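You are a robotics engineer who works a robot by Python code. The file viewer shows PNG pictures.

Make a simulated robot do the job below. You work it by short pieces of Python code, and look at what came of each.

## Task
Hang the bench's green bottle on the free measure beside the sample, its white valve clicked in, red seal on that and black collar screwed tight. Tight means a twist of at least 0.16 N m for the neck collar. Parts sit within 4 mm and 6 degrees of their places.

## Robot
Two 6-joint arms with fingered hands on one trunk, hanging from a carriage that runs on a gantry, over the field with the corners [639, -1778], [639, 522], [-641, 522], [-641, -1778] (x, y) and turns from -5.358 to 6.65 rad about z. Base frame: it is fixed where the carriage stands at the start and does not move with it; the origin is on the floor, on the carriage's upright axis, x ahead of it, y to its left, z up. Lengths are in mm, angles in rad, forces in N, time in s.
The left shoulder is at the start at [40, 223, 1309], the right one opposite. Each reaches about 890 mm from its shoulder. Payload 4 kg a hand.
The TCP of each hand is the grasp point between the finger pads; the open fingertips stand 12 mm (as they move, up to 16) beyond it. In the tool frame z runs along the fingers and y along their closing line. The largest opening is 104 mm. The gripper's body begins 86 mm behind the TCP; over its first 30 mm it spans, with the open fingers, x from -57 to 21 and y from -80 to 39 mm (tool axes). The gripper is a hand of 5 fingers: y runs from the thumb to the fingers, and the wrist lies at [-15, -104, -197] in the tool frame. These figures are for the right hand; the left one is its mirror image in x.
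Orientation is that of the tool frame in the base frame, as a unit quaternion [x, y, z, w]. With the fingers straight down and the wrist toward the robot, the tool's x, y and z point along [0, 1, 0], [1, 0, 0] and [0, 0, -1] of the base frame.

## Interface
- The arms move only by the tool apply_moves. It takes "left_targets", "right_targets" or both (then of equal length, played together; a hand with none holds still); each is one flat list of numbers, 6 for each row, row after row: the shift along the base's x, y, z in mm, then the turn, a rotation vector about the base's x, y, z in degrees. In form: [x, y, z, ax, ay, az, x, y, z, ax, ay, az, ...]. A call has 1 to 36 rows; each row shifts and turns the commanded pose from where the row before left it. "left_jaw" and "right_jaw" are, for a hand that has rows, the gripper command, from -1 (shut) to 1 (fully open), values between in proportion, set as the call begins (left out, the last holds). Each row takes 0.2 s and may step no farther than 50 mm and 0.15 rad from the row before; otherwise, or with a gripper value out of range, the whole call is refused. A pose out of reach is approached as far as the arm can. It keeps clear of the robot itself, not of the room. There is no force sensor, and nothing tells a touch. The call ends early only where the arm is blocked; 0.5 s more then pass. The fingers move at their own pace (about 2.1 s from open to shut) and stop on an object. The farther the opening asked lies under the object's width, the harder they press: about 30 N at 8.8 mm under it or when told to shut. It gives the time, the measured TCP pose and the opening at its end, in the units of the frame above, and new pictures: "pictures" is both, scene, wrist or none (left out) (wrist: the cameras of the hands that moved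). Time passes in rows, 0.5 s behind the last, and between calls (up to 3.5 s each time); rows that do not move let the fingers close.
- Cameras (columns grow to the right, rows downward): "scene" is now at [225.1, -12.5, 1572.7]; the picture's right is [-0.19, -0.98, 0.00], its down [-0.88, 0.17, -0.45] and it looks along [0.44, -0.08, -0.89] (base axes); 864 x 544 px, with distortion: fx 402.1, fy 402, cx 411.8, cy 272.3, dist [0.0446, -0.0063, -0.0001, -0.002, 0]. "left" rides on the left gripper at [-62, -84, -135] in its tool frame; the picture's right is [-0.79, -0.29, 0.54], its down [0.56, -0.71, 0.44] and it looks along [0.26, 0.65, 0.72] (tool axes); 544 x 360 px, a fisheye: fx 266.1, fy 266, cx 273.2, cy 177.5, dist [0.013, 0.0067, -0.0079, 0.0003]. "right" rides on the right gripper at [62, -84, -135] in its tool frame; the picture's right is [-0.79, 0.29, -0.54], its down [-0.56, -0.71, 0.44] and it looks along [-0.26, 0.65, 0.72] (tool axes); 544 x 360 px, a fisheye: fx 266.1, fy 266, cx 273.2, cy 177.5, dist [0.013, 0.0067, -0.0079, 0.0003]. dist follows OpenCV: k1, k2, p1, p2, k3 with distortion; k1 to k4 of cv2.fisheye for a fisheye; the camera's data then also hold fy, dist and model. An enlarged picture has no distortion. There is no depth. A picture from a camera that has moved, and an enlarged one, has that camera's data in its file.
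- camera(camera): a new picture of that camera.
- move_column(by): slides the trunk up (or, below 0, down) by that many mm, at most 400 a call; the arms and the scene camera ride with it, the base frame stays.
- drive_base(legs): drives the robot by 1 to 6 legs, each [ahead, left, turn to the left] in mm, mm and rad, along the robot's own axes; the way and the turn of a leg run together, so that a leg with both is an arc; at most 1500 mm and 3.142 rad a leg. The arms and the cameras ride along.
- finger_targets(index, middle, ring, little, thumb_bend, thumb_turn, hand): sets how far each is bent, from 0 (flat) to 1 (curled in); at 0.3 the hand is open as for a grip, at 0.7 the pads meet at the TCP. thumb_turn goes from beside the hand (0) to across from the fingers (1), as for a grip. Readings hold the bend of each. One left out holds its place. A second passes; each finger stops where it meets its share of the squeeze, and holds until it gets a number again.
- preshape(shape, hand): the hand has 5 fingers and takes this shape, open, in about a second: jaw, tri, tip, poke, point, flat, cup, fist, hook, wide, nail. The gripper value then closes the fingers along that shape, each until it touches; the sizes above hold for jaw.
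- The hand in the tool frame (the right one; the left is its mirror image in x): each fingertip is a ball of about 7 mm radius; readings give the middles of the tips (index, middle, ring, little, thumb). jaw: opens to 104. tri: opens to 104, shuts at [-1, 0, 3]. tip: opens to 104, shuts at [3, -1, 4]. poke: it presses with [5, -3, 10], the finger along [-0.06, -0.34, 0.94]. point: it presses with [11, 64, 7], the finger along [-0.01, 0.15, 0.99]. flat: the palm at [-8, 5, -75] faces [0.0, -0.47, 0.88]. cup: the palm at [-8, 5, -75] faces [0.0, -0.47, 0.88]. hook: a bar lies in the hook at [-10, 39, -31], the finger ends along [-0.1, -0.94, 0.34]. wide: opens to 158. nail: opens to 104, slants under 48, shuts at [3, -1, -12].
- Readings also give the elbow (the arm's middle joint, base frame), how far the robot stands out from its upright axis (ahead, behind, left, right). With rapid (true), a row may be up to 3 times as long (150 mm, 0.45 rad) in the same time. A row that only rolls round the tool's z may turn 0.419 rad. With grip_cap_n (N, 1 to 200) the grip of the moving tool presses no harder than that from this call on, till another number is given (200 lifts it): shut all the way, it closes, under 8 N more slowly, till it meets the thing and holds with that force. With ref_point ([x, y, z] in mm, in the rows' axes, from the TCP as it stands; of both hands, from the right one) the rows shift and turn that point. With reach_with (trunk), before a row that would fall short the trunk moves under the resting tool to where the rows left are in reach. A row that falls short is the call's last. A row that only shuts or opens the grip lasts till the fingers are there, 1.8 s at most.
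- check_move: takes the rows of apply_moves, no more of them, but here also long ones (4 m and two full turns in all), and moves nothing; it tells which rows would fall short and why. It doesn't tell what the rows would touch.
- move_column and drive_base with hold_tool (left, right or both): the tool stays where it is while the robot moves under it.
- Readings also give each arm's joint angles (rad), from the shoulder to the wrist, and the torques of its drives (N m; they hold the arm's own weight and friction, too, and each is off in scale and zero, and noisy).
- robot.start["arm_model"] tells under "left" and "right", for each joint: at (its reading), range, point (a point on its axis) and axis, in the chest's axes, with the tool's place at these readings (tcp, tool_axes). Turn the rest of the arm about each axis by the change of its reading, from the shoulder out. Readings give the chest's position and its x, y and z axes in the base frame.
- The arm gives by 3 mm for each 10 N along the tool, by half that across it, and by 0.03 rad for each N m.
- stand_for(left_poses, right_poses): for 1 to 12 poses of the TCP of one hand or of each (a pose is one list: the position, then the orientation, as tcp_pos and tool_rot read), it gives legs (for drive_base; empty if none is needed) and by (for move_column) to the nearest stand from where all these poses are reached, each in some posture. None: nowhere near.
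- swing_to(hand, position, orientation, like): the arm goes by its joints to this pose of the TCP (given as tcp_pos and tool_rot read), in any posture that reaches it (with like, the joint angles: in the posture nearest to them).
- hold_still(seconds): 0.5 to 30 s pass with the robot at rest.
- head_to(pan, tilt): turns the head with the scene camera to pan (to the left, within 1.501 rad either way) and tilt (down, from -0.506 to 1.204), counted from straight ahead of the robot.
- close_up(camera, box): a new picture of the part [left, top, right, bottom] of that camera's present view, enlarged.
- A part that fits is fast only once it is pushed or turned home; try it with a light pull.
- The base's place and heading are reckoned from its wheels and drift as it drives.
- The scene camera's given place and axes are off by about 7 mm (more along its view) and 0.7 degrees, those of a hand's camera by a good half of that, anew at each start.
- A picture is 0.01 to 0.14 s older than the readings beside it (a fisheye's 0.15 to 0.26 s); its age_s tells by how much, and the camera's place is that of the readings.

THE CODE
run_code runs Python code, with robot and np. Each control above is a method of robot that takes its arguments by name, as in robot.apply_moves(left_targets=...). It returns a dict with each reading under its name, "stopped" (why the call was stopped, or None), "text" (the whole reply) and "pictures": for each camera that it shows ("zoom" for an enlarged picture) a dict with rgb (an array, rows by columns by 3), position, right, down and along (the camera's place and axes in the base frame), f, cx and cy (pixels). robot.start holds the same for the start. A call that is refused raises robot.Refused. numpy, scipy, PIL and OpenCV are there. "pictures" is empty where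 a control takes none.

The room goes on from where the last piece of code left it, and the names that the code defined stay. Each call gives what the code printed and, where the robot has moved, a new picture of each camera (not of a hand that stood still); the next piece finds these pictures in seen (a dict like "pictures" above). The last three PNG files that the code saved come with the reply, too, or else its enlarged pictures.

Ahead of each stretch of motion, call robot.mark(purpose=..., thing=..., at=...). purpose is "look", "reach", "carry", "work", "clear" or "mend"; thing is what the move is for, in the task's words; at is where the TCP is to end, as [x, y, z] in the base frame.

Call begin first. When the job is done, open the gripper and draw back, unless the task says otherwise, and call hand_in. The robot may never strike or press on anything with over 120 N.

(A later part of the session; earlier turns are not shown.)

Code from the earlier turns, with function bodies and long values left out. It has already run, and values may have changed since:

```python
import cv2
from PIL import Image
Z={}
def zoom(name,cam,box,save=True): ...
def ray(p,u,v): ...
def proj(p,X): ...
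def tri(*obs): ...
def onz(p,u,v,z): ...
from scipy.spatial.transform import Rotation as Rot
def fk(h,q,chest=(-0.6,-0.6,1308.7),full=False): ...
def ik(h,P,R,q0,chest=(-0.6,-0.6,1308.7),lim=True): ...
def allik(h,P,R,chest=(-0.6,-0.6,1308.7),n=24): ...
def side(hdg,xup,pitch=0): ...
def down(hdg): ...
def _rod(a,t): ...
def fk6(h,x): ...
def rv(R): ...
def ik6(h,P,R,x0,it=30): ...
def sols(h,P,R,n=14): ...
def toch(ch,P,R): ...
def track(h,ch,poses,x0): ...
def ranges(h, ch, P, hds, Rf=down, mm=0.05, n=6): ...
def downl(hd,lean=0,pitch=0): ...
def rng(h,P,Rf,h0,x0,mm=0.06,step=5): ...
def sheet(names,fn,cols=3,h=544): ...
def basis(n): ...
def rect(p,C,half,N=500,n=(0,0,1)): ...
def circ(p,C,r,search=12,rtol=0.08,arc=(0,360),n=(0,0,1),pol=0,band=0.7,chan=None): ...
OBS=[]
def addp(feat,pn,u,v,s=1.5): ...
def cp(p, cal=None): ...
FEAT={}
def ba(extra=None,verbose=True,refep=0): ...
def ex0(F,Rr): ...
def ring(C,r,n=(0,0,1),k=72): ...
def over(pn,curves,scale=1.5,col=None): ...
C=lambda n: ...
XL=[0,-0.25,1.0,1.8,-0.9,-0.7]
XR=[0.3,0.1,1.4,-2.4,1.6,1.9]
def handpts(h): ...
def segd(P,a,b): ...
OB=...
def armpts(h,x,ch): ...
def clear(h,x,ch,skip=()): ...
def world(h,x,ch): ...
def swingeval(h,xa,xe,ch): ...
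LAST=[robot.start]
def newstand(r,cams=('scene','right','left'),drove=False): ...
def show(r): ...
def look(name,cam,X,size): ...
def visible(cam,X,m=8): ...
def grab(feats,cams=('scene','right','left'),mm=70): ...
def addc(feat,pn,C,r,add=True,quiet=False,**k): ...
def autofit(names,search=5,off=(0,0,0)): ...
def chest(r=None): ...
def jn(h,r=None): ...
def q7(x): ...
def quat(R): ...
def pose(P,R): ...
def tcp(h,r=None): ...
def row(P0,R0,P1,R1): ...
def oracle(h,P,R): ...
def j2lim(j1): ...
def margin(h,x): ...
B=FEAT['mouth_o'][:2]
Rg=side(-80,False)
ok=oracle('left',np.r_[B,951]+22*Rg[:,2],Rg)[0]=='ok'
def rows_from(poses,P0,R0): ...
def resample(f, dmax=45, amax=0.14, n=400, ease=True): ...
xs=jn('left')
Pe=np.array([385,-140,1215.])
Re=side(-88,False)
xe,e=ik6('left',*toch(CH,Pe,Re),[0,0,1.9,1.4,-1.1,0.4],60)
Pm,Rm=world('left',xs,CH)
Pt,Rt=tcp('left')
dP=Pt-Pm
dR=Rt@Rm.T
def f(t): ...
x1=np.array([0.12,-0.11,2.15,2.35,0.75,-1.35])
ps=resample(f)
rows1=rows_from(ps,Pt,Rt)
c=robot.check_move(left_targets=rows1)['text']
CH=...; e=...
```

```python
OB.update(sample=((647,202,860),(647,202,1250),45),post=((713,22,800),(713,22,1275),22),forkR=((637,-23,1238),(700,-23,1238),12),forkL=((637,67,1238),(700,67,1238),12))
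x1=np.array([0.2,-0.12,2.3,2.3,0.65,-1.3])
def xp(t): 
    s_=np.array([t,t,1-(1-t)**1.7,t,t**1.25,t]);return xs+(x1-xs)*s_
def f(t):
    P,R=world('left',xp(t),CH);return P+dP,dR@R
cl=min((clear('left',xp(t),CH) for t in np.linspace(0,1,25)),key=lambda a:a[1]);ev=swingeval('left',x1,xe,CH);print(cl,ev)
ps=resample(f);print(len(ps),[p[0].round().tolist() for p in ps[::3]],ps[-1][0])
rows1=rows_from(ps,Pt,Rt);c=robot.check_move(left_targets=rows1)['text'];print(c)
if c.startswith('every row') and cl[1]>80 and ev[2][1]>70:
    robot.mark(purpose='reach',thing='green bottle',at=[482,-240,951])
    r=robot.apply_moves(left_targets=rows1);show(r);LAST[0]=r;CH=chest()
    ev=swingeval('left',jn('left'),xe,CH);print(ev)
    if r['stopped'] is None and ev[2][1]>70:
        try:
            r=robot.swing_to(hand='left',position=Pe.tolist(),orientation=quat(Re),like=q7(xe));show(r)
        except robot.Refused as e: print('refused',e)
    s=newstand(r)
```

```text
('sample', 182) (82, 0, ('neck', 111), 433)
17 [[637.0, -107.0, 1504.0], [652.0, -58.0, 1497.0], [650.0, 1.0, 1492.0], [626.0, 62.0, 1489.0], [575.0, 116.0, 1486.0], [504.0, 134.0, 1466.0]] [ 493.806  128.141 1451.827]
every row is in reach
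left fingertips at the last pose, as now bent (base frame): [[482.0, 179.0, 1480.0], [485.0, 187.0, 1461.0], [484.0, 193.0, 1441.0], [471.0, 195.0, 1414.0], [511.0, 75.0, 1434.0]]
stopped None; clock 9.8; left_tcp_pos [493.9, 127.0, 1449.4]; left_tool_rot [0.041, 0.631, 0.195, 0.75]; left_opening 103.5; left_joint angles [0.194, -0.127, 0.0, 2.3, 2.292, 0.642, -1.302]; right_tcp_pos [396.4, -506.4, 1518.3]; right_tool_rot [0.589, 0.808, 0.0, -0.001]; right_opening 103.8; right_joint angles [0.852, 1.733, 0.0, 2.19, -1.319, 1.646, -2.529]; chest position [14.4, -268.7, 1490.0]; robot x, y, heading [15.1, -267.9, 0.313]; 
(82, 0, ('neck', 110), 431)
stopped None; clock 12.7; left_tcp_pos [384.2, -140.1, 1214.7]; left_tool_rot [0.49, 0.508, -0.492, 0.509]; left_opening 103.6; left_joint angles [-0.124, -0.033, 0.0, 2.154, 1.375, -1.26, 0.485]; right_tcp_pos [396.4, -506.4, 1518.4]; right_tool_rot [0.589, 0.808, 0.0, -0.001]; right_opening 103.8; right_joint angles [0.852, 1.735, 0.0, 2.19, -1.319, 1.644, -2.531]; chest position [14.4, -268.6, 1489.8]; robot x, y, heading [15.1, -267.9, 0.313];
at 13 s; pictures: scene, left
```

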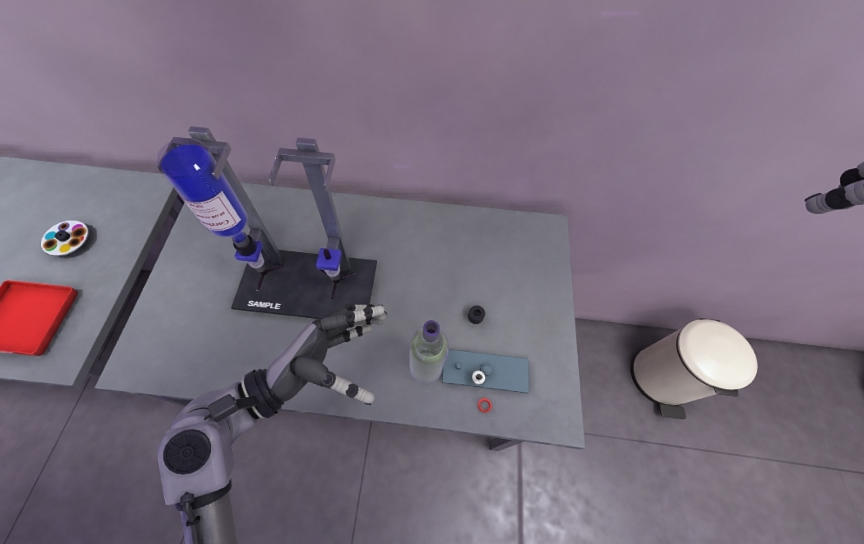

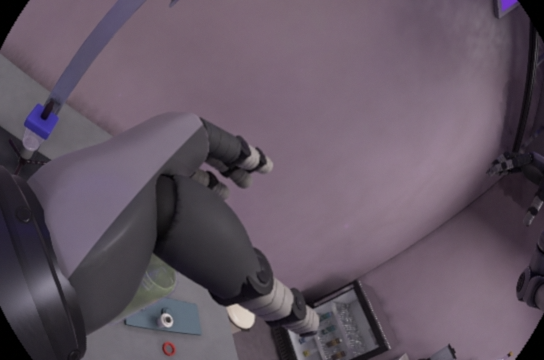

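```python
Pt,Rt=tcp('left');look('s4_hand','scene',Pt+Rt@np.array([0,-20,-60]),230)
tips=np.array(LAST[0]['left_fingertips'])
T=lambda v:Pt+Rt@np.array(v,float)
cv_=[ring(T((0,0,-20)),40.5),ring(T((0,0,-32)),40.5)]+[T(t)[None] for t in tips[[0,4]]]+[T((8,5,-75))[None],T((-62,-84,-135))[None]]
Image.fromarray(over('s4_hand',cv_,2)).save('h4.png')
N4=grab(['flange','seal_o','spike'],cams=('left',));V=autofit(N4,search=8);sheet(V,'f4.png',cols=6,h=300)
look('s4_stand','scene',(650,110,1130),260);sheet(['s4_stand'],'st4.png')
```

```text
flange l4_flange [ 458.9  -334.02  838.47] r 14.47 rms 0.09 n 118
stub l4_flange [ 458.91 -334.01  842.47] r 9.75 rms 0.04 n 117
seal_o l4_seal_o [ 406.03 -354.75  806.69] r 14.72 rms 0.03 n 120
spike l4_spike [ 644.51   23.79 1015.13] r 3.80 rms 0.12 n 104
at 13 s; pictures: h4.png, f4.png, st4.png
```

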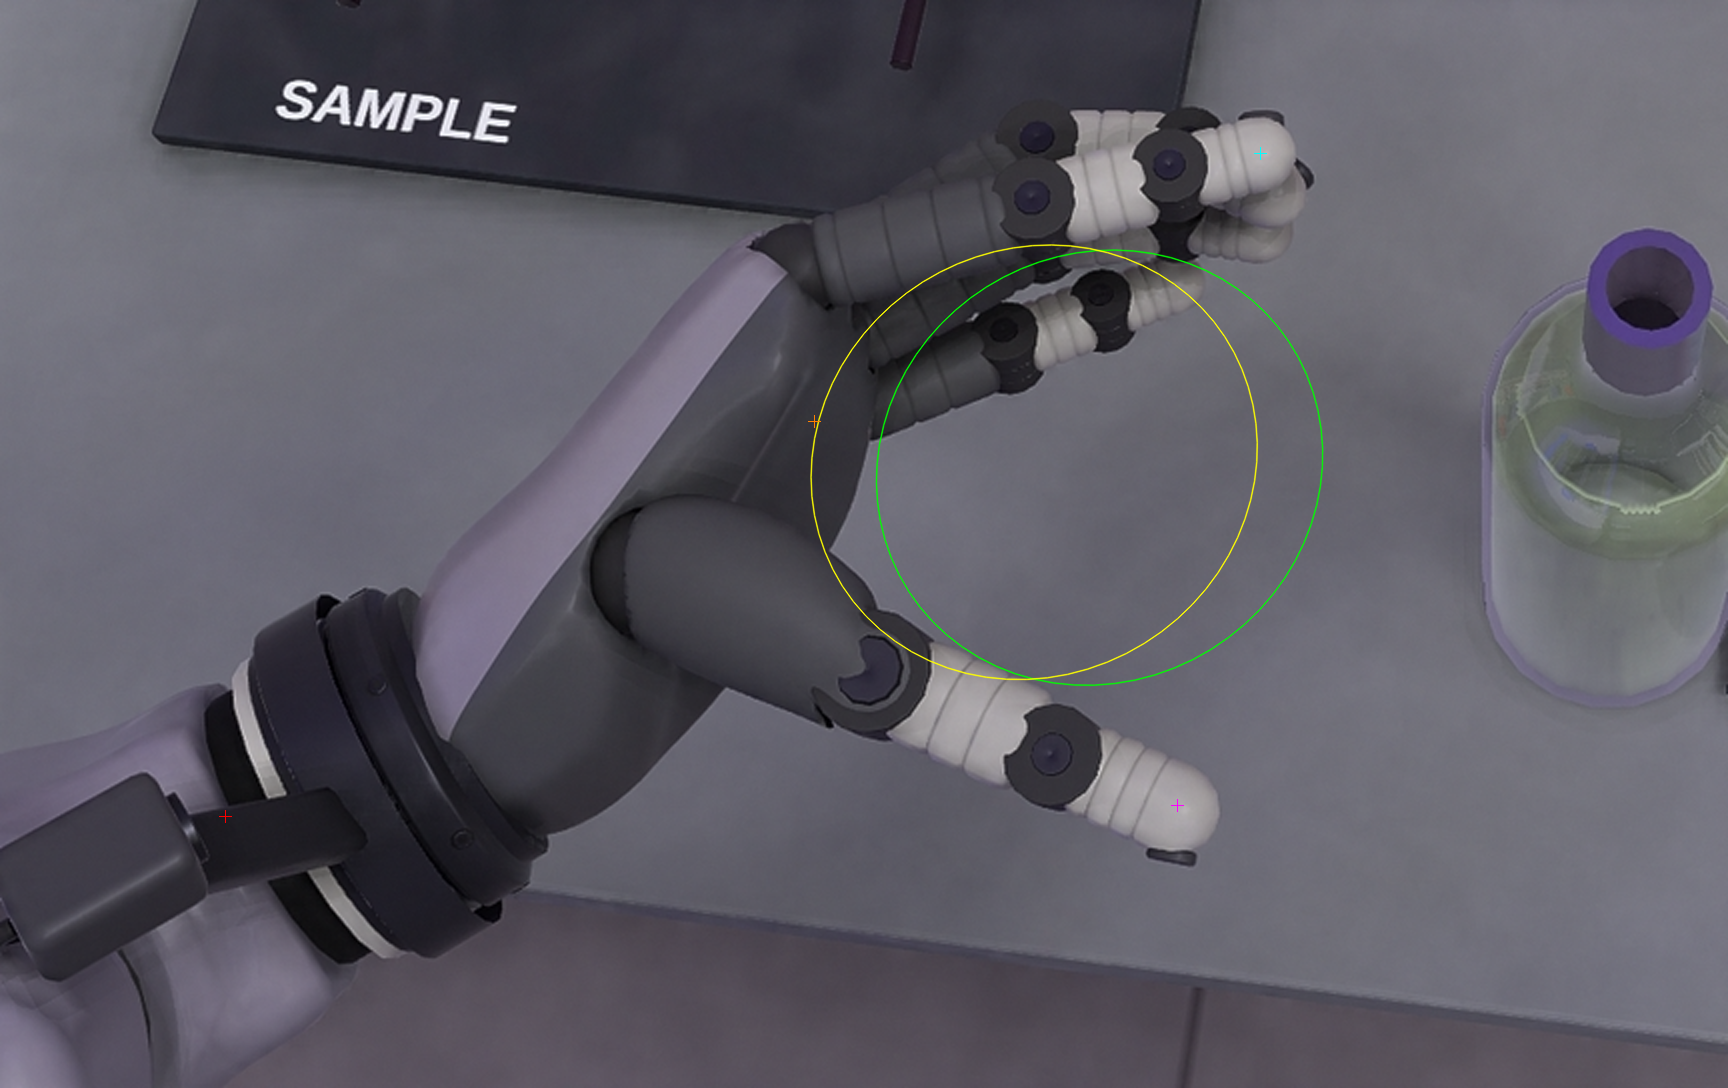

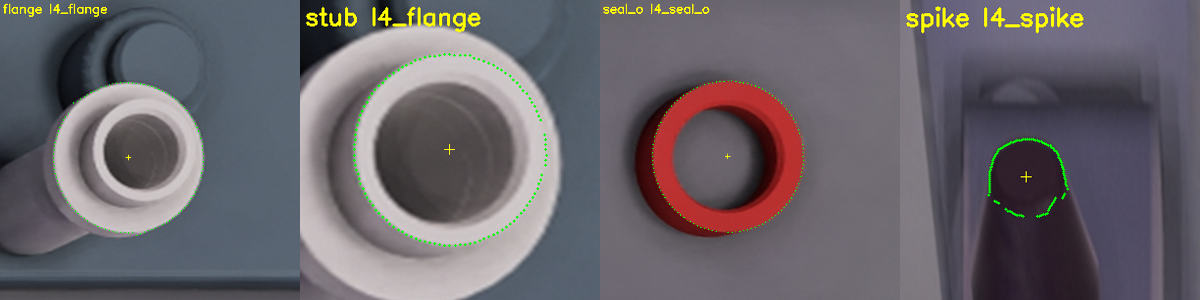

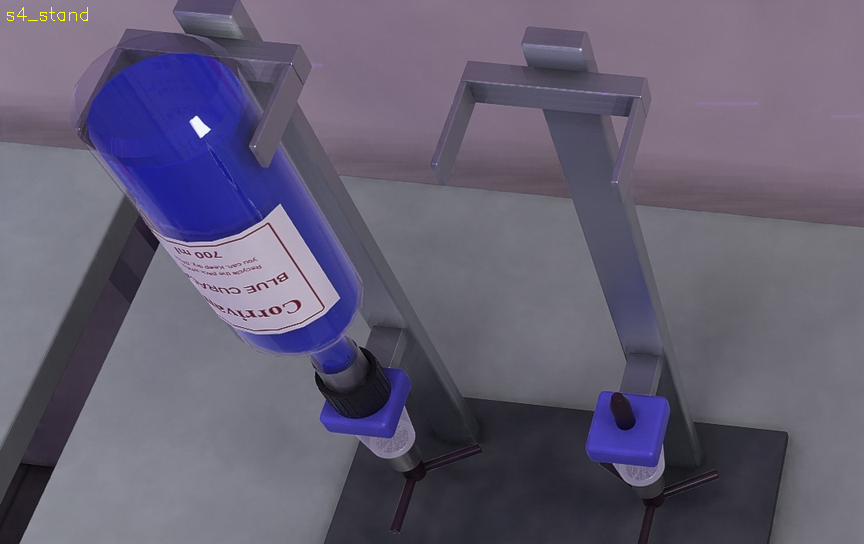

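```python
def ba2(**k): ba(ex0,refep=2,**k)
ba2(verbose=False);CH=chest();out=[]
for x_ in (420,470,520):
  for y_ in (-520,-470,-420):
    for z_ in (1020,1080,1140):
      for hd in (60,75,90):
        Pe=np.array([x_,y_,z_]);xe,e=ik6('right',*toch(CH,Pe,down(hd)),XR,60)
        if e>0.5 or margin('right',xe)<0.1 or xe[4]<0.7: continue
        rr=swingeval('right',jn('right'),xe,CH);out.append((rr[3]+round(np.linalg.norm(Pe-[460,-339,900])),Pe.tolist(),hd,xe.round(2).tolist(),rr))
out=sorted([o for o in out if o[4][2][1]>120 and o[4][0]<175],key=lambda o:o[0])
for o in out[:6]: print(o)
```

```text
cost 29.1 n 197
scene [-2.688 -1.405  0.578  0.015  0.006  0.003]
right [-2.82  -0.06   3.828  0.004  0.002 -0.004]
left [ 1.684 -0.86  -3.038 -0.001  0.001  0.002]
('ep', 0) [-0.05   0.565 -0.001]
('ep', 1) [-0.163 -0.681  0.   ]
collar [ 620.87 -329.21  826.45] +- [2.3 1.3 1.7] 19.78
flange [ 461.09 -337.54  836.02] +- [2.2 1.3 1.6] 14.56
forkback [ 690.23  -23.88 1245.21] +- [2.4 1.2 1.1] 
forktip [ 636.39  -22.66 1244.77] +- [2.3 1.2 1. ] 
matFL [ 447.96 -258.11  805.83] +- [2.4 1.4 2.6] 
matFR [ 447.63 -456.03  805.96] +- [2.3 1.7 2.6] 
mouth_o [ 478.62 -217.46 1074.76] +- [2.1 1.  0.9] 14.72
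plateBR [746.96 -57.5  808.26] +- [3.2 1.6 3.4] 
plateFL [570.24 281.95 808.31] +- [2.9 3.3 3.4] 
plateFR [567.4  -57.66 808.04] +- [2.8 1.9 3.3] 
seal_o [ 407.96 -358.39  804.08] +- [2.3 1.3 1.7] 14.8
spike [ 648.28   22.24 1013.12] +- [2.3 1.4 1.1] 
stub [ 461.12 -337.51  840.08] +- [2.2 1.3 1.6] 9.81
(748, [420, -420, 1140], 90, [-0.13, 0.96, 1.99, -1.67, 1.29, 2.18], (126, 0, ('neck', 135), 492))
(757, [420, -420, 1140], 75, [-0.25, 1.09, 2.08, -1.74, 1.04, 2.49], (130, 0, ('neck', 139), 501))
(758, [470, -420, 1140], 90, [0.05, 0.82, 1.83, -1.74, 1.46, 2.11], (130, 0, ('neck', 131), 505))
(762, [470, -420, 1140], 75, [-0.05, 0.92, 1.92, -1.78, 1.25, 2.39], (133, 0, ('neck', 132), 509))
(765, [420, -420, 1080], 90, [-0.18, 0.81, 1.89, -1.78, 1.29, 2.04], (144, 0, ('neck', 121), 564))
(766, [420, -470, 1140], 90, [-0.42, 1.34, 1.96, -1.33, 0.91, 1.98], (127, 0, ('neck', 181), 490))
at 13 s; pictures: none, as the robot has not moved
```

```python
Pe=np.array([440,-425,1130.]);Re=down(80);xe,e=ik6('right',*toch(CH,Pe,Re),[-0.13,0.96,1.99,-1.67,1.29,2.18],60);print(xe,swingeval('right',jn('right'),xe,CH))
robot.mark(purpose='reach',thing='white valve',at=[461,-338,841])
try:
    r=robot.swing_to(hand='right',position=Pe.tolist(),orientation=quat(Re),like=q7(xe));show(r);s=newstand(r);CH=chest()
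    N5=grab(['mouth_o','flange','seal_o','collar','spike'],cams=('right',));V=autofit(N5,search=8);sheet(V,'f5.png',cols=6,h=300)
except robot.Refused as e: print('refused',e)
```

```text
[-0.156  0.975  1.969 -1.718  1.181  2.311] (132, 0, ('neck', 136), 511)
stopped None; clock 18.4; left_tcp_pos [384.2, -140.3, 1215.1]; left_tool_rot [0.492, 0.508, -0.49, 0.51]; left_opening 103.6; left_joint angles [-0.124, -0.035, 0.0, 2.155, 1.375, -1.26, 0.483]; right_tcp_pos [439.3, -425.4, 1131.3]; right_tool_rot [0.088, 0.996, 0.001, 0.002]; right_opening 103.8; right_joint angles [-0.161, 0.979, 0.0, 1.972, -1.717, 1.173, 2.311]; chest position [14.4, -268.6, 1489.8]; robot x, y, heading [15.1, -267.9, 0.313]; 
mouth_o r5_mouth_o [ 478.07 -217.63 1074.76] r 14.76 rms 0.15 n 110
flange r5_flange [ 460.77 -338.34  836.02] r 14.57 rms 0.15 n 112
stub r5_flange [ 460.83 -338.31  840.02] r 9.82 rms 0.04 n 120
seal_o r5_seal_o [ 407.58 -359.43  804.08] r 14.82 rms 0.03 n 120
collar r5_collar [ 620.78 -329.46  826.45] r 19.62 rms 0.31 n 51
spike r5_spike [ 647.12   22.12 1013.12] r 3.69 rms 0.14 n 90
at 18 s; pictures: scene, right, f5.png
```

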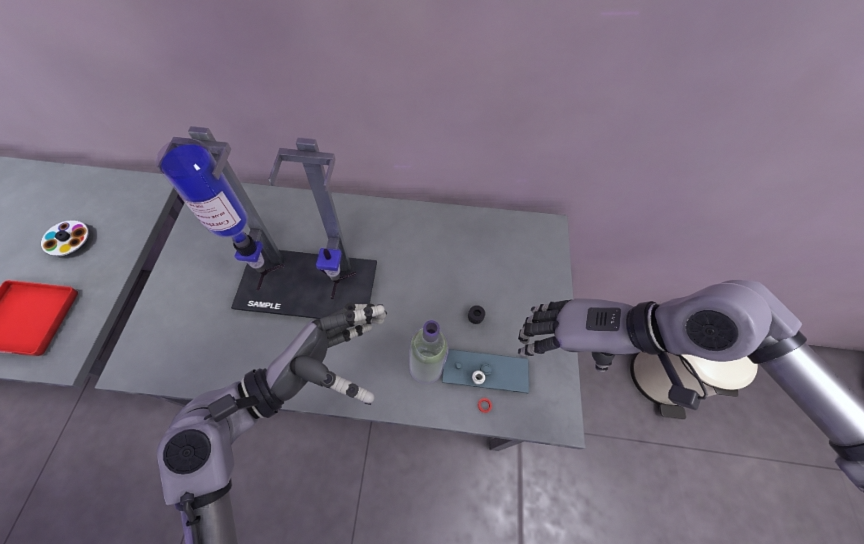

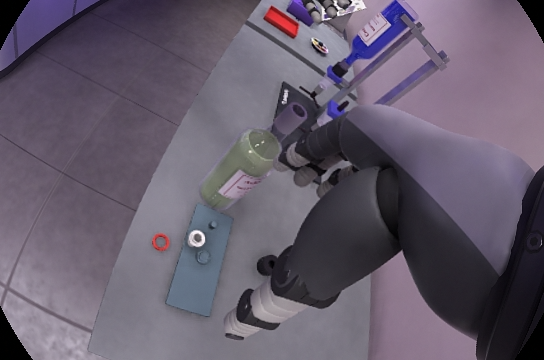

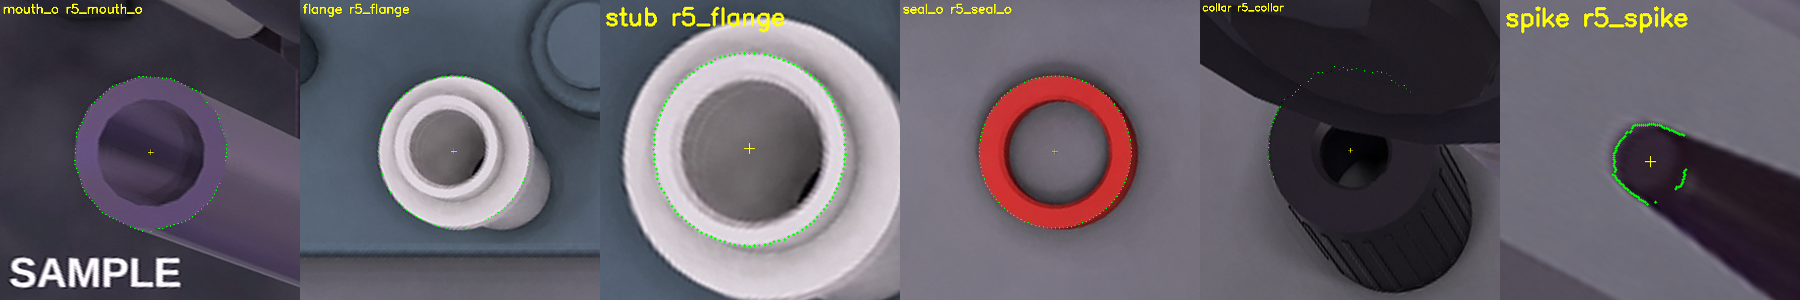

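```python
def drop(f,pn): OBS[:]=[q for q in OBS if not(q[0]==f and q[1]==pn)]
drop('collar','r5_collar');ba2()
look('r5_valve','right',FEAT['flange']-[0,0,12],40);look('r5_bottle','right',(478,-217,950),170);look('r5_sample','right',(648,202,1030),50);look('r5_stand','right',(660,22,1130),130)
look('l5_valve','left',FEAT['flange']-[0,0,12],36)
sheet(['r5_valve','l5_valve','r5_bottle','r5_sample','r5_stand','r5_mouth_o'],'v5.png')
```

```text
cost 30.9 n 211
scene [-2.4   -1.499  0.875  0.015  0.007  0.002]
right [-2.604 -0.018  4.124  0.004  0.002 -0.004]
left [ 1.882 -0.764 -2.877 -0.001  0.001  0.001]
('ep', 0) [-0.221  0.281 -0.001]
('ep', 1) [-0.483 -0.845  0.   ]
collar [ 620.76 -329.74  826.86] +- [1.  0.8 1.3] 19.77
flange [ 461.09 -338.14  836.43] +- [0.9 0.8 1.2] 14.55
forkback [ 689.81  -24.35 1245.27] +- [1.4 0.9 1. ] 
forktip [ 636.06  -23.17 1244.82] +- [1.2 0.8 1. ] 
matFL [ 447.9  -258.76  806.3 ] +- [1.2 1.  2.3] 
matFR [ 447.7  -456.57  806.44] +- [1.1 1.3 2.3] 
mouth_o [ 478.55 -217.99 1075.  ] +- [0.9 0.6 0.8] 14.71
plateBR [746.58 -58.14 808.62] +- [2.3 1.3 3.3] 
plateFL [569.78 280.76 808.66] +- [1.9 2.9 3.2] 
plateFR [567.17 -58.41 808.39] +- [1.9 1.6 3.1] 
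seal_o [ 408.   -359.04  804.45] +- [0.9 0.8 1.3] 14.8
spike [ 647.93   21.59 1013.34] +- [1.1 1.  0.9] 
stub [ 461.13 -338.11  840.47] +- [0.9 0.8 1.2] 9.8
    forkback r0_fork [-1.47  0.77]
    plateFR s_meas [ 0.15 -1.39]
    plateFR l_neck [-1.44 -1.22]
    matFR l_neck [-1.38  0.71]
at 18 s; pictures: v5.png
```

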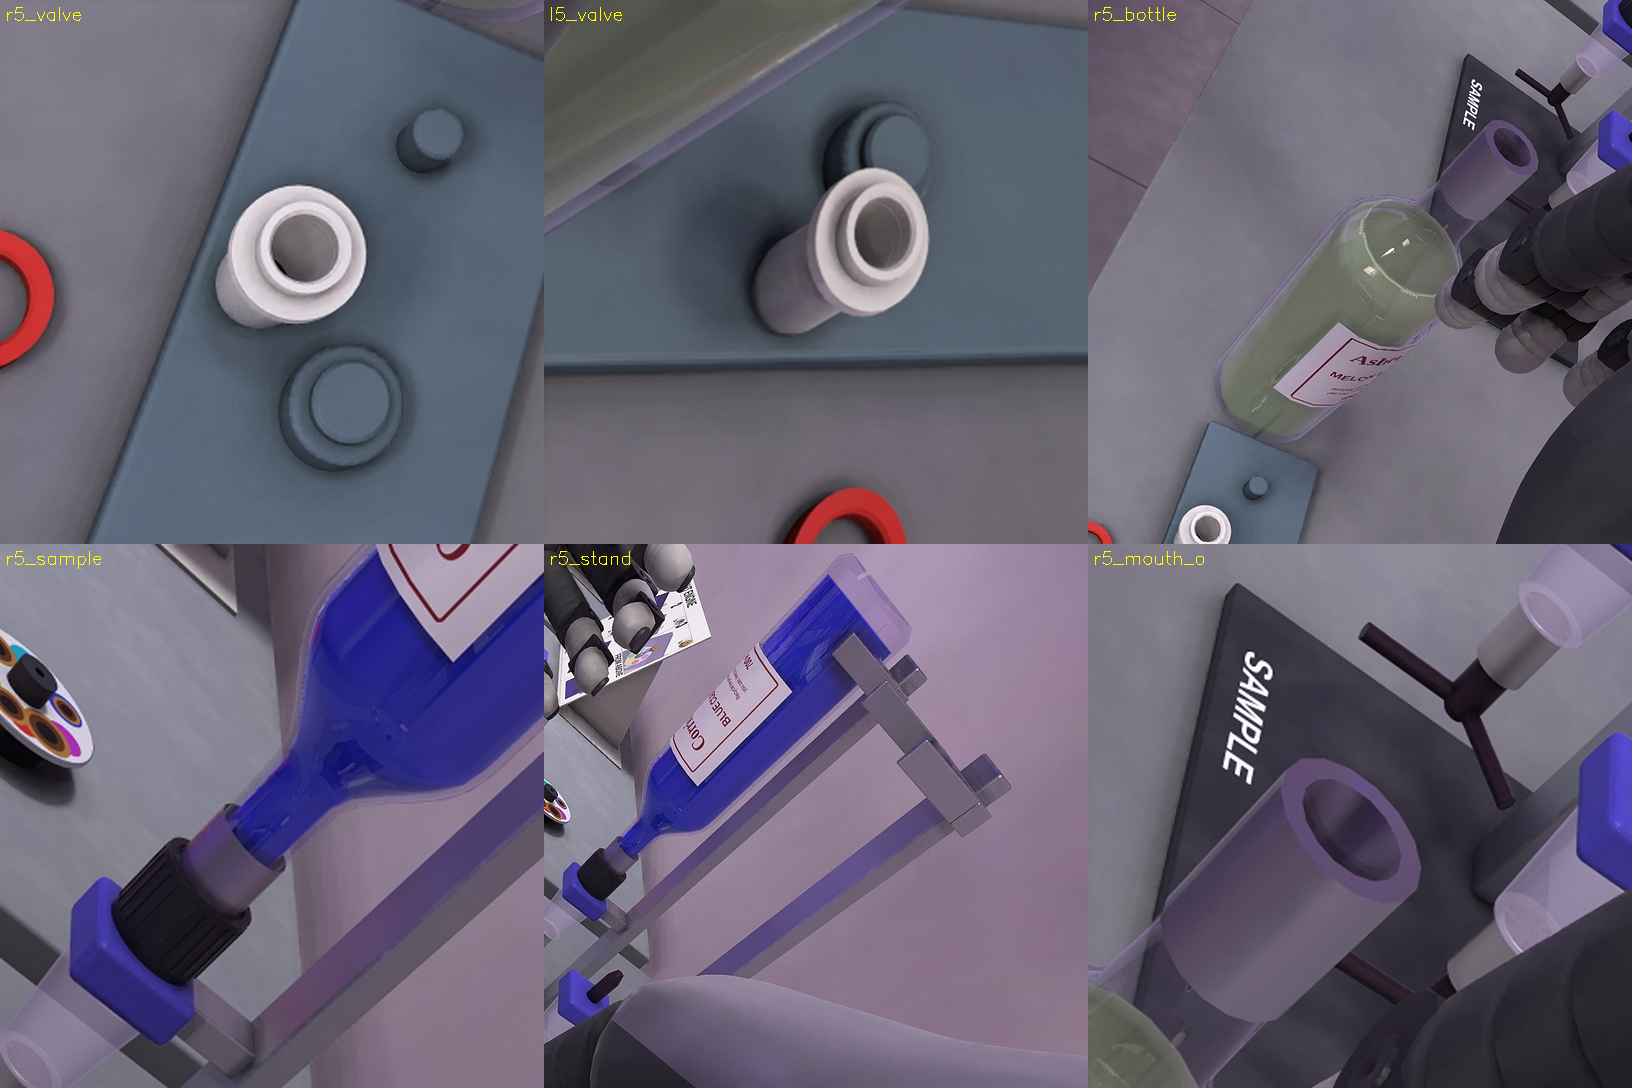

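```python
def sideview(pn,C,half,N=700,grid=5,curves=(),lab=True):
    p=cp(Z[pn]);C=np.array(C,float);d=C-p['position'];d/=np.linalg.norm(d)
    e1=np.cross(d,[0,0,1.]);e1/=np.linalg.norm(e1);e2=np.cross(d,e1)   # right, down
    g=(np.arange(N)-(N-1)/2)*2*half/N;X=C+g[None,:,None]*e1+g[:,None,None]*e2
    uv=proj(p,X.reshape(-1,3)).reshape(N,N,2).astype(np.float32);im=cv2.remap(p['rgb'],uv[...,0],uv[...,1],cv2.INTER_CUBIC)
    D=np.linalg.norm(C-p['position'])
    vp=dict(position=p['position'],right=e1,down=e2,along=d,f=D*N/(2*half),cx=(N-1)/2,cy=(N-1)/2,rgb=im.copy())
    cols=[(0,255,0),(255,255,0),(0,255,255),(255,0,255),(255,128,0),(255,0,0)]
    for i,c in enumerate(curves):
        w=proj(vp,c)
        if len(w)==1: cv2.drawMarker(im,tuple(int(round(a)) for a in w[0]),cols[i%6],0,12,1)
        else:
            for a in w: cv2.circle(im,(int(a[0]*16),int(a[1]*16)),12,cols[i%6],-1,cv2.LINE_AA,4)
    if lab: cv2.putText(im,pn,(5,20),0,0.6,(255,255,0),1)
    return im,vp
vx,vy,vz=FEAT['flange']
cv_=[ring((vx,vy,vz),14.55),ring((vx,vy,vz-2),14.55),ring((vx,vy,806.4),10),ring((vx,vy,vz+4),9.8)]
a=sideview('l5_valve',(vx,vy,823),25,curves=cv_)[0];b=sideview('r5_valve',(vx,vy,823),25,curves=cv_)[0]
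sx,sy=648,199.5
cv_=[ring((sx,sy,983),19.8),ring((sx,sy,1010),19.8),ring((sx,sy,1030),14.7),ring((sx,sy,1085),40)]
c=sideview('r5_sample',(sx,sy,1030),65,curves=cv_)[0]
bx,by,bz=FEAT['mouth_o']
d=sideview('r5_bottle',(bx,by,940),150,curves=[ring((bx,by,800),40),ring((bx,by,975),40),ring((bx,by,bz-36),14.7)])[0]
e=sideview('r5_mouth_o',(bx,by,bz-15),35,curves=[ring((bx,by,bz),14.7),ring((bx,by,bz-36),14.7),ring((bx,by,bz),10.3)])[0]
f_=sideview('r5_stand',(650,100,1180),130,curves=[ring((sx,sy,1269),40),ring((648,22,1269),40),ring((648,22,1245),40),ring((648,22,1223),40)])[0]
sheet([a,b,c,d,e,f_],'m5.png',h=660)
```

```text
at 18 s; pictures: m5.png
```

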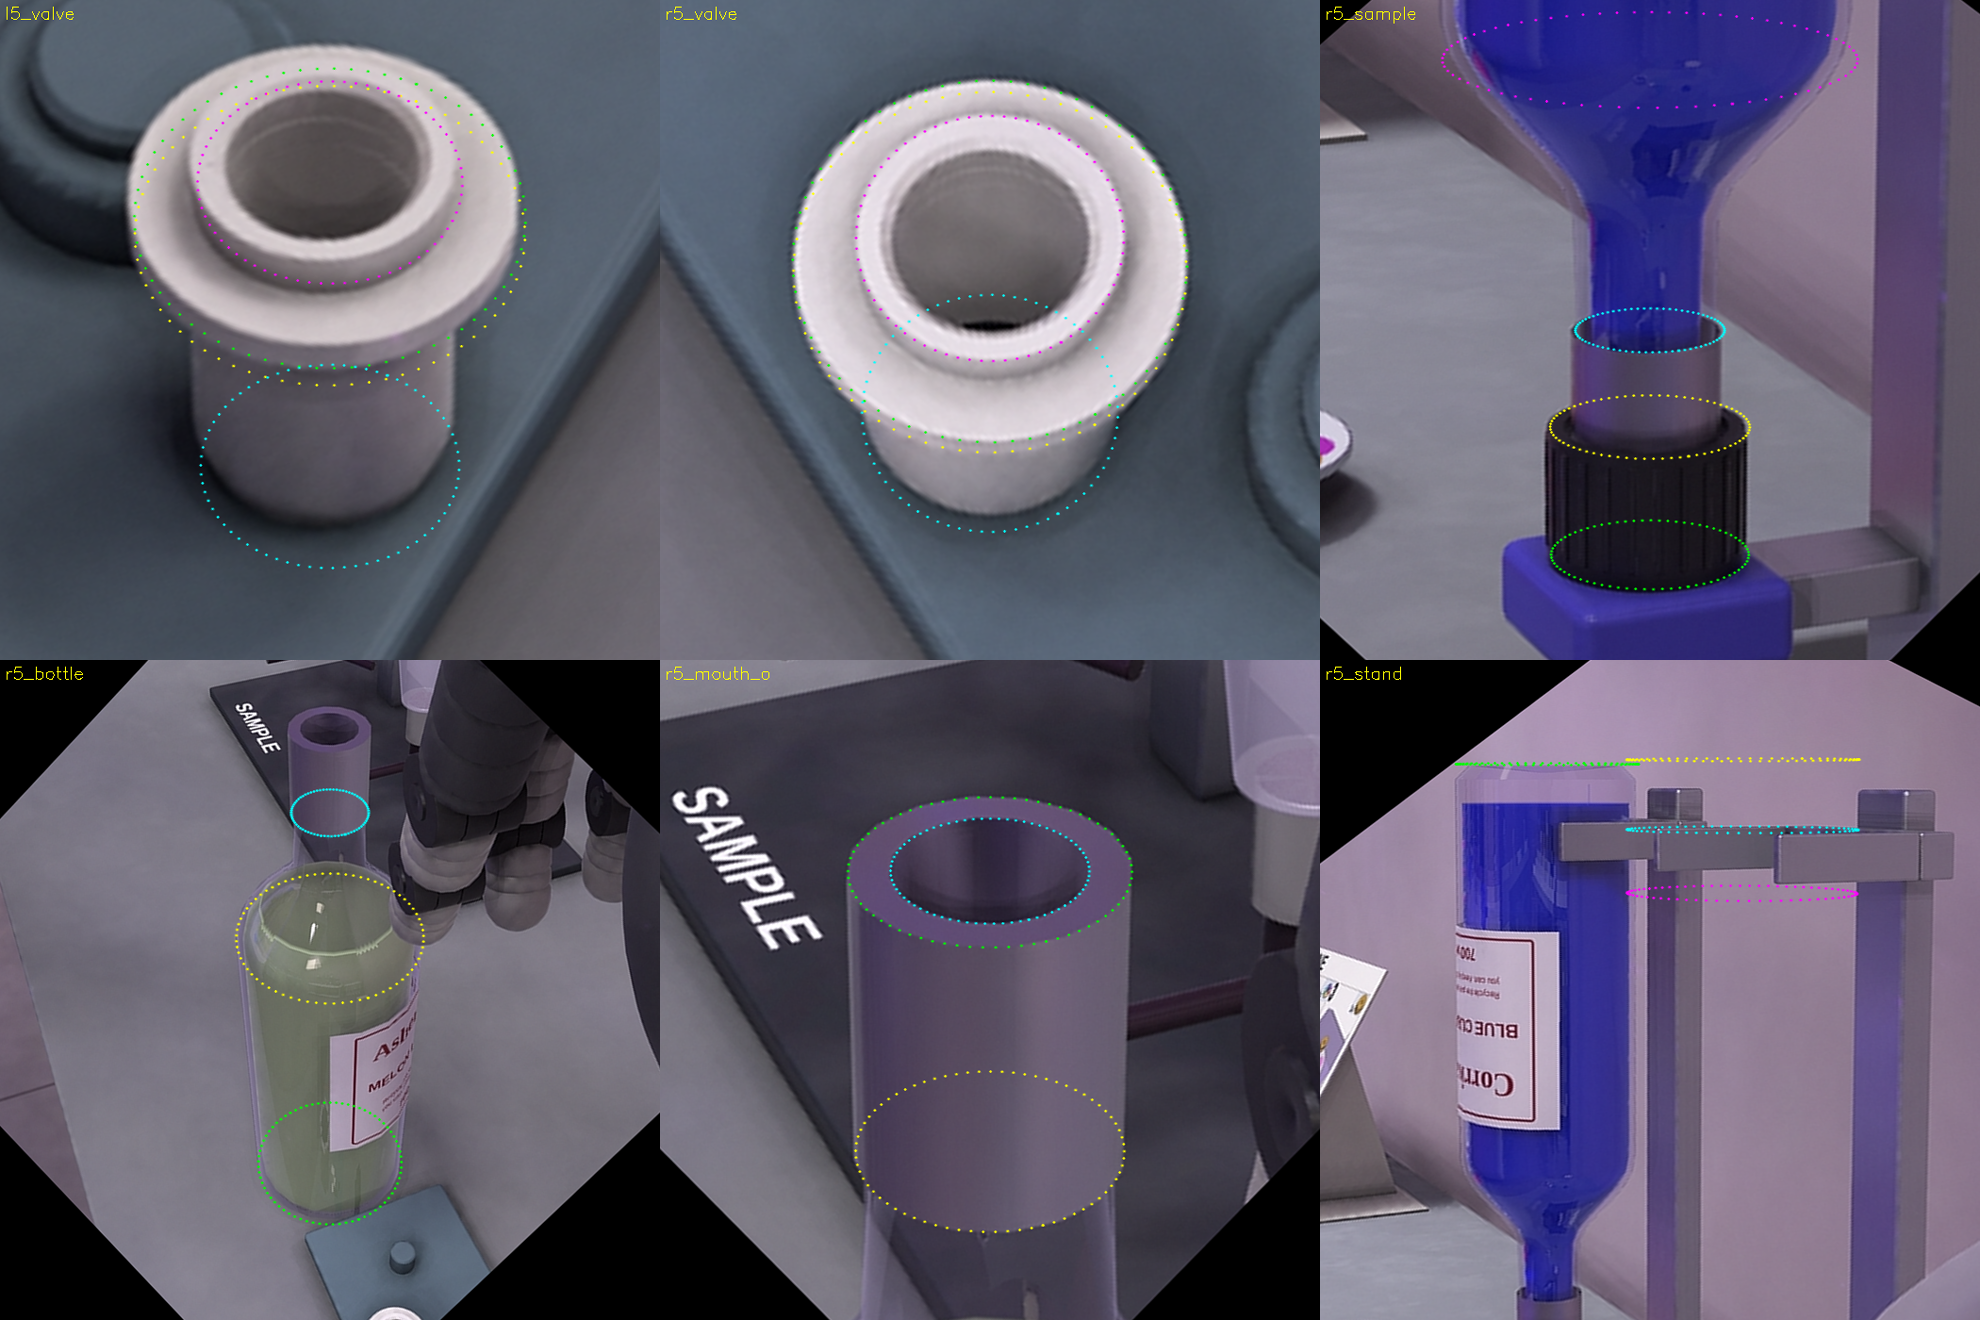

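```python
from scipy.interpolate import PchipInterpolator
CMD={'left':(np.array([385,-140,1215.]),side(-88,False)),'right':(np.array([440,-425,1130.]),down(80))}
OB.update(body=((478.5,-218,805),(478.5,-218,975),40),neck=((478.5,-218,985),(478.5,-218,1075),15))
def spline(h,wps):
    P0,R0=CMD[h];Ps=[P0]+[np.array(w[0],float) for w in wps];Rs=[R0]+[w[1] for w in wps]
    V=[rv(R@R0.T) for R in Rs];d=np.r_[0,np.cumsum([max(np.linalg.norm(b-a),150*np.linalg.norm(w-v),1e-3) for a,b,v,w in zip(Ps,Ps[1:],V,V[1:])])];d/=d[-1]
    sp=PchipInterpolator(d,np.c_[np.array(Ps),np.array(V)])
    def f(t):
        y=sp(min(max(t,0),1));return y[:3],Rot.from_rotvec(y[3:]).as_matrix()@R0
    return f
def timed(f,n=None,dmax=42,amax=0.135):
    ts=np.linspace(0,1,300);ps=[f(t) for t in ts]
    c=np.r_[0,np.cumsum([max(np.linalg.norm(b[0]-a[0])/dmax,np.linalg.norm(rv(b[1]@a[1].T))/amax,1e-9) for a,b in zip(ps,ps[1:])])]
    def wts(n):
        i=np.arange(n);return np.minimum(1,np.minimum((i+1)/2.0,(n-i)/2.5))
    m=1
    while wts(m).sum()<c[-1] and not(m==1 and c[-1]<=0.6): m+=1
    if n is None: return m
    w=wts(max(n,m));u=np.cumsum(w)/w.sum()*c[-1]
    return [f(float(np.interp(a,c,ts))) for a in u]
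def move(left=None,right=None,n=0,dmax=42,amax=0.135,hold=0,dry=False,skip=(),minclear=5,**kw):
    fs={h:(w if callable(w) else spline(h,w)) for h,w in (('left',left),('right',right)) if w is not None}
    n=max([n]+[timed(f,None,dmax,amax) for f in fs.values()]);args={};ends={};ok=True;ch=chest()
    for h,f in fs.items():
        ps=timed(f,n,dmax,amax);args[h+'_targets']=rows_from(ps,*CMD[h])+[0.0]*6*hold;ends[h]=ps[-1]
        x=jn(h);mm=9;cl=('',999);em=0
        for P,R in ps:
            x,e=ik6(h,*toch(ch,P,R),x);mm=min(mm,margin(h,x));em=max(em,e);cl=min(cl,clear(h,x,ch,skip),key=lambda a:a[1])
        print(h,'rows',len(ps),'margin %.2f err %.1f'%(mm,em),cl,'end',x.round(2))
        if cl[1]<minclear: ok=False
    t=robot.check_move(**args)['text']
    if not t.startswith('every row'): print(t);ok=False
    if dry or not ok: print('NOT RUN');return None
    r=robot.apply_moves(**args,**kw);LAST[0]=r
    for h in fs:
        CMD[h]=ends[h];P,R=tcp(h,r)
        print(h,'at',P,'off',(P-ends[h][0]).round(1),np.degrees(rv(R@ends[h][1].T)).round(2),'open',r[h+'_opening'],'q',jn(h,r))
    print('stopped',r['stopped'],'chest',r['chest position'],'t',r['clock'])
    return r
def jaw(mm): return float(np.clip(mm/52-1,-1,1))
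def clear(h,x,ch,skip=()):
    W,r=armpts(h,x,ch);d={k:(segd(W,a,b)-r-rr).min() for k,(a,b,rr) in OB.items() if k not in skip}
    m=(W[:,0]>350-r)
    if 'bench' not in skip: d['bench']=(W[m,2]-r[m]-800).min() if m.any() else 999
    d['wall']=(985-W[:,0]-r).min();k=min(d,key=d.get);return k,round(float(d[k]))
B=FEAT['mouth_o'][:2];Rg=side(-80,False);BG=np.r_[B,943.];VF=FEAT['flange']
LW=[(BG-125*Rg[:,2]+[-12,0,90],side(-82,False)),(BG-80*Rg[:,2],Rg)]
RW=[(VF+[-3,-15,150],down(58)),(VF+[0,0,55],down(48))]
move(LW,RW,dry=True)
```

```text
left rows 9 margin 0.22 err 0.0 ('body', 47) end [ 0.37 -0.02  0.59  1.87 -1.15 -0.68]
right rows 9 margin 0.42 err 0.0 ('body', 16) end [-0.16  0.27  1.51 -2.44  0.83  2.39]
NOT RUN
at 18 s; pictures: scene
```

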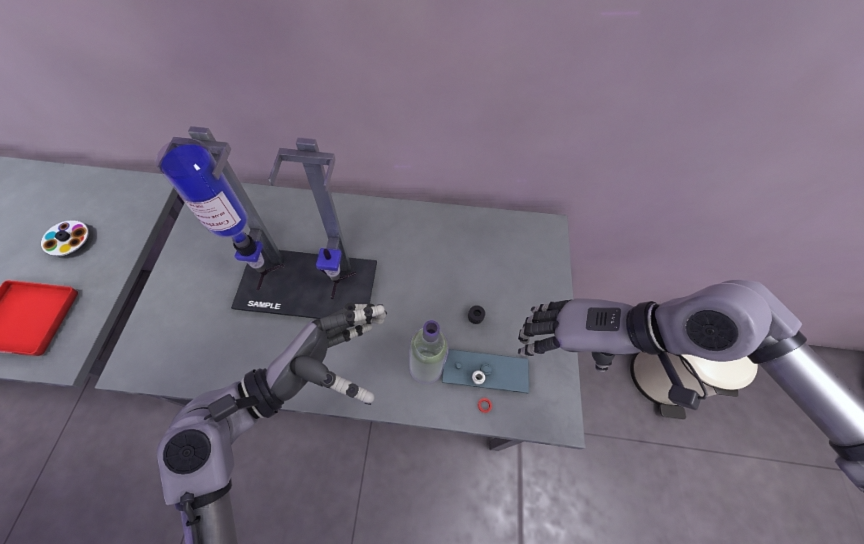

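```python
robot.mark(purpose='reach',thing='green bottle and white valve',at=[461,-338,839])
r=robot.preshape(shape='tri',hand='right');LAST[0]=r;print(r['right_fingertips'])
RW=[(VF+[-3,-25,150],down(55)),(VF+[0,0,50],down(42))]
r=move(LW,RW,n=13,right_jaw=jaw(46));s=newstand(r);print(r['right_fingertips'],r['right_bend'])
N6=grab(['flange','seal_o','collar'],cams=('right',),mm=60)+grab(['mouth_o'],cams=('left','scene'),mm=70)
sheet(N6,'g6.png')
```

```text
[[11.3, 58.6, 3.0], [-10.9, 59.3, 4.3], [-25.3, -7.0, -50.6], [-42.3, -10.2, -54.9], [-0.2, -58.9, 1.8]]
left rows 13 margin 0.21 err 0.0 ('body', 47) end [ 0.37 -0.02  0.59  1.87 -1.15 -0.68]
right rows 13 margin 0.33 err 0.0 ('body', 22) end [-0.17  0.25  1.53 -2.53  0.79  2.53]
left at [ 465.4 -140.3  944.1] off [ 0.7 -1.1  1.1] [-0.35  0.08  0.1 ] open 103.6 q [ 0.344 -0.019  0.634  1.866 -1.143 -0.656]
right at [ 461.8 -338.7  886.1] off [ 0.7 -0.6 -0.3] [0.15 0.06 0.1 ] open 45.1 q [-0.173  0.251  1.525 -2.522  0.789  2.529]
stopped None chest [14.3, -268.6, 1489.8] t 22.4
[[8.2, 30.2, 4.2], [-9.5, 30.3, 3.6], [-26.3, -6.6, -55.6], [-42.0, -10.5, -61.9], [-0.2, -30.9, 3.4]] [0.52, 0.53, 0.95, 0.96, 0.53, 1.0]
at 22 s; pictures: scene, right, left, g6.png
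```

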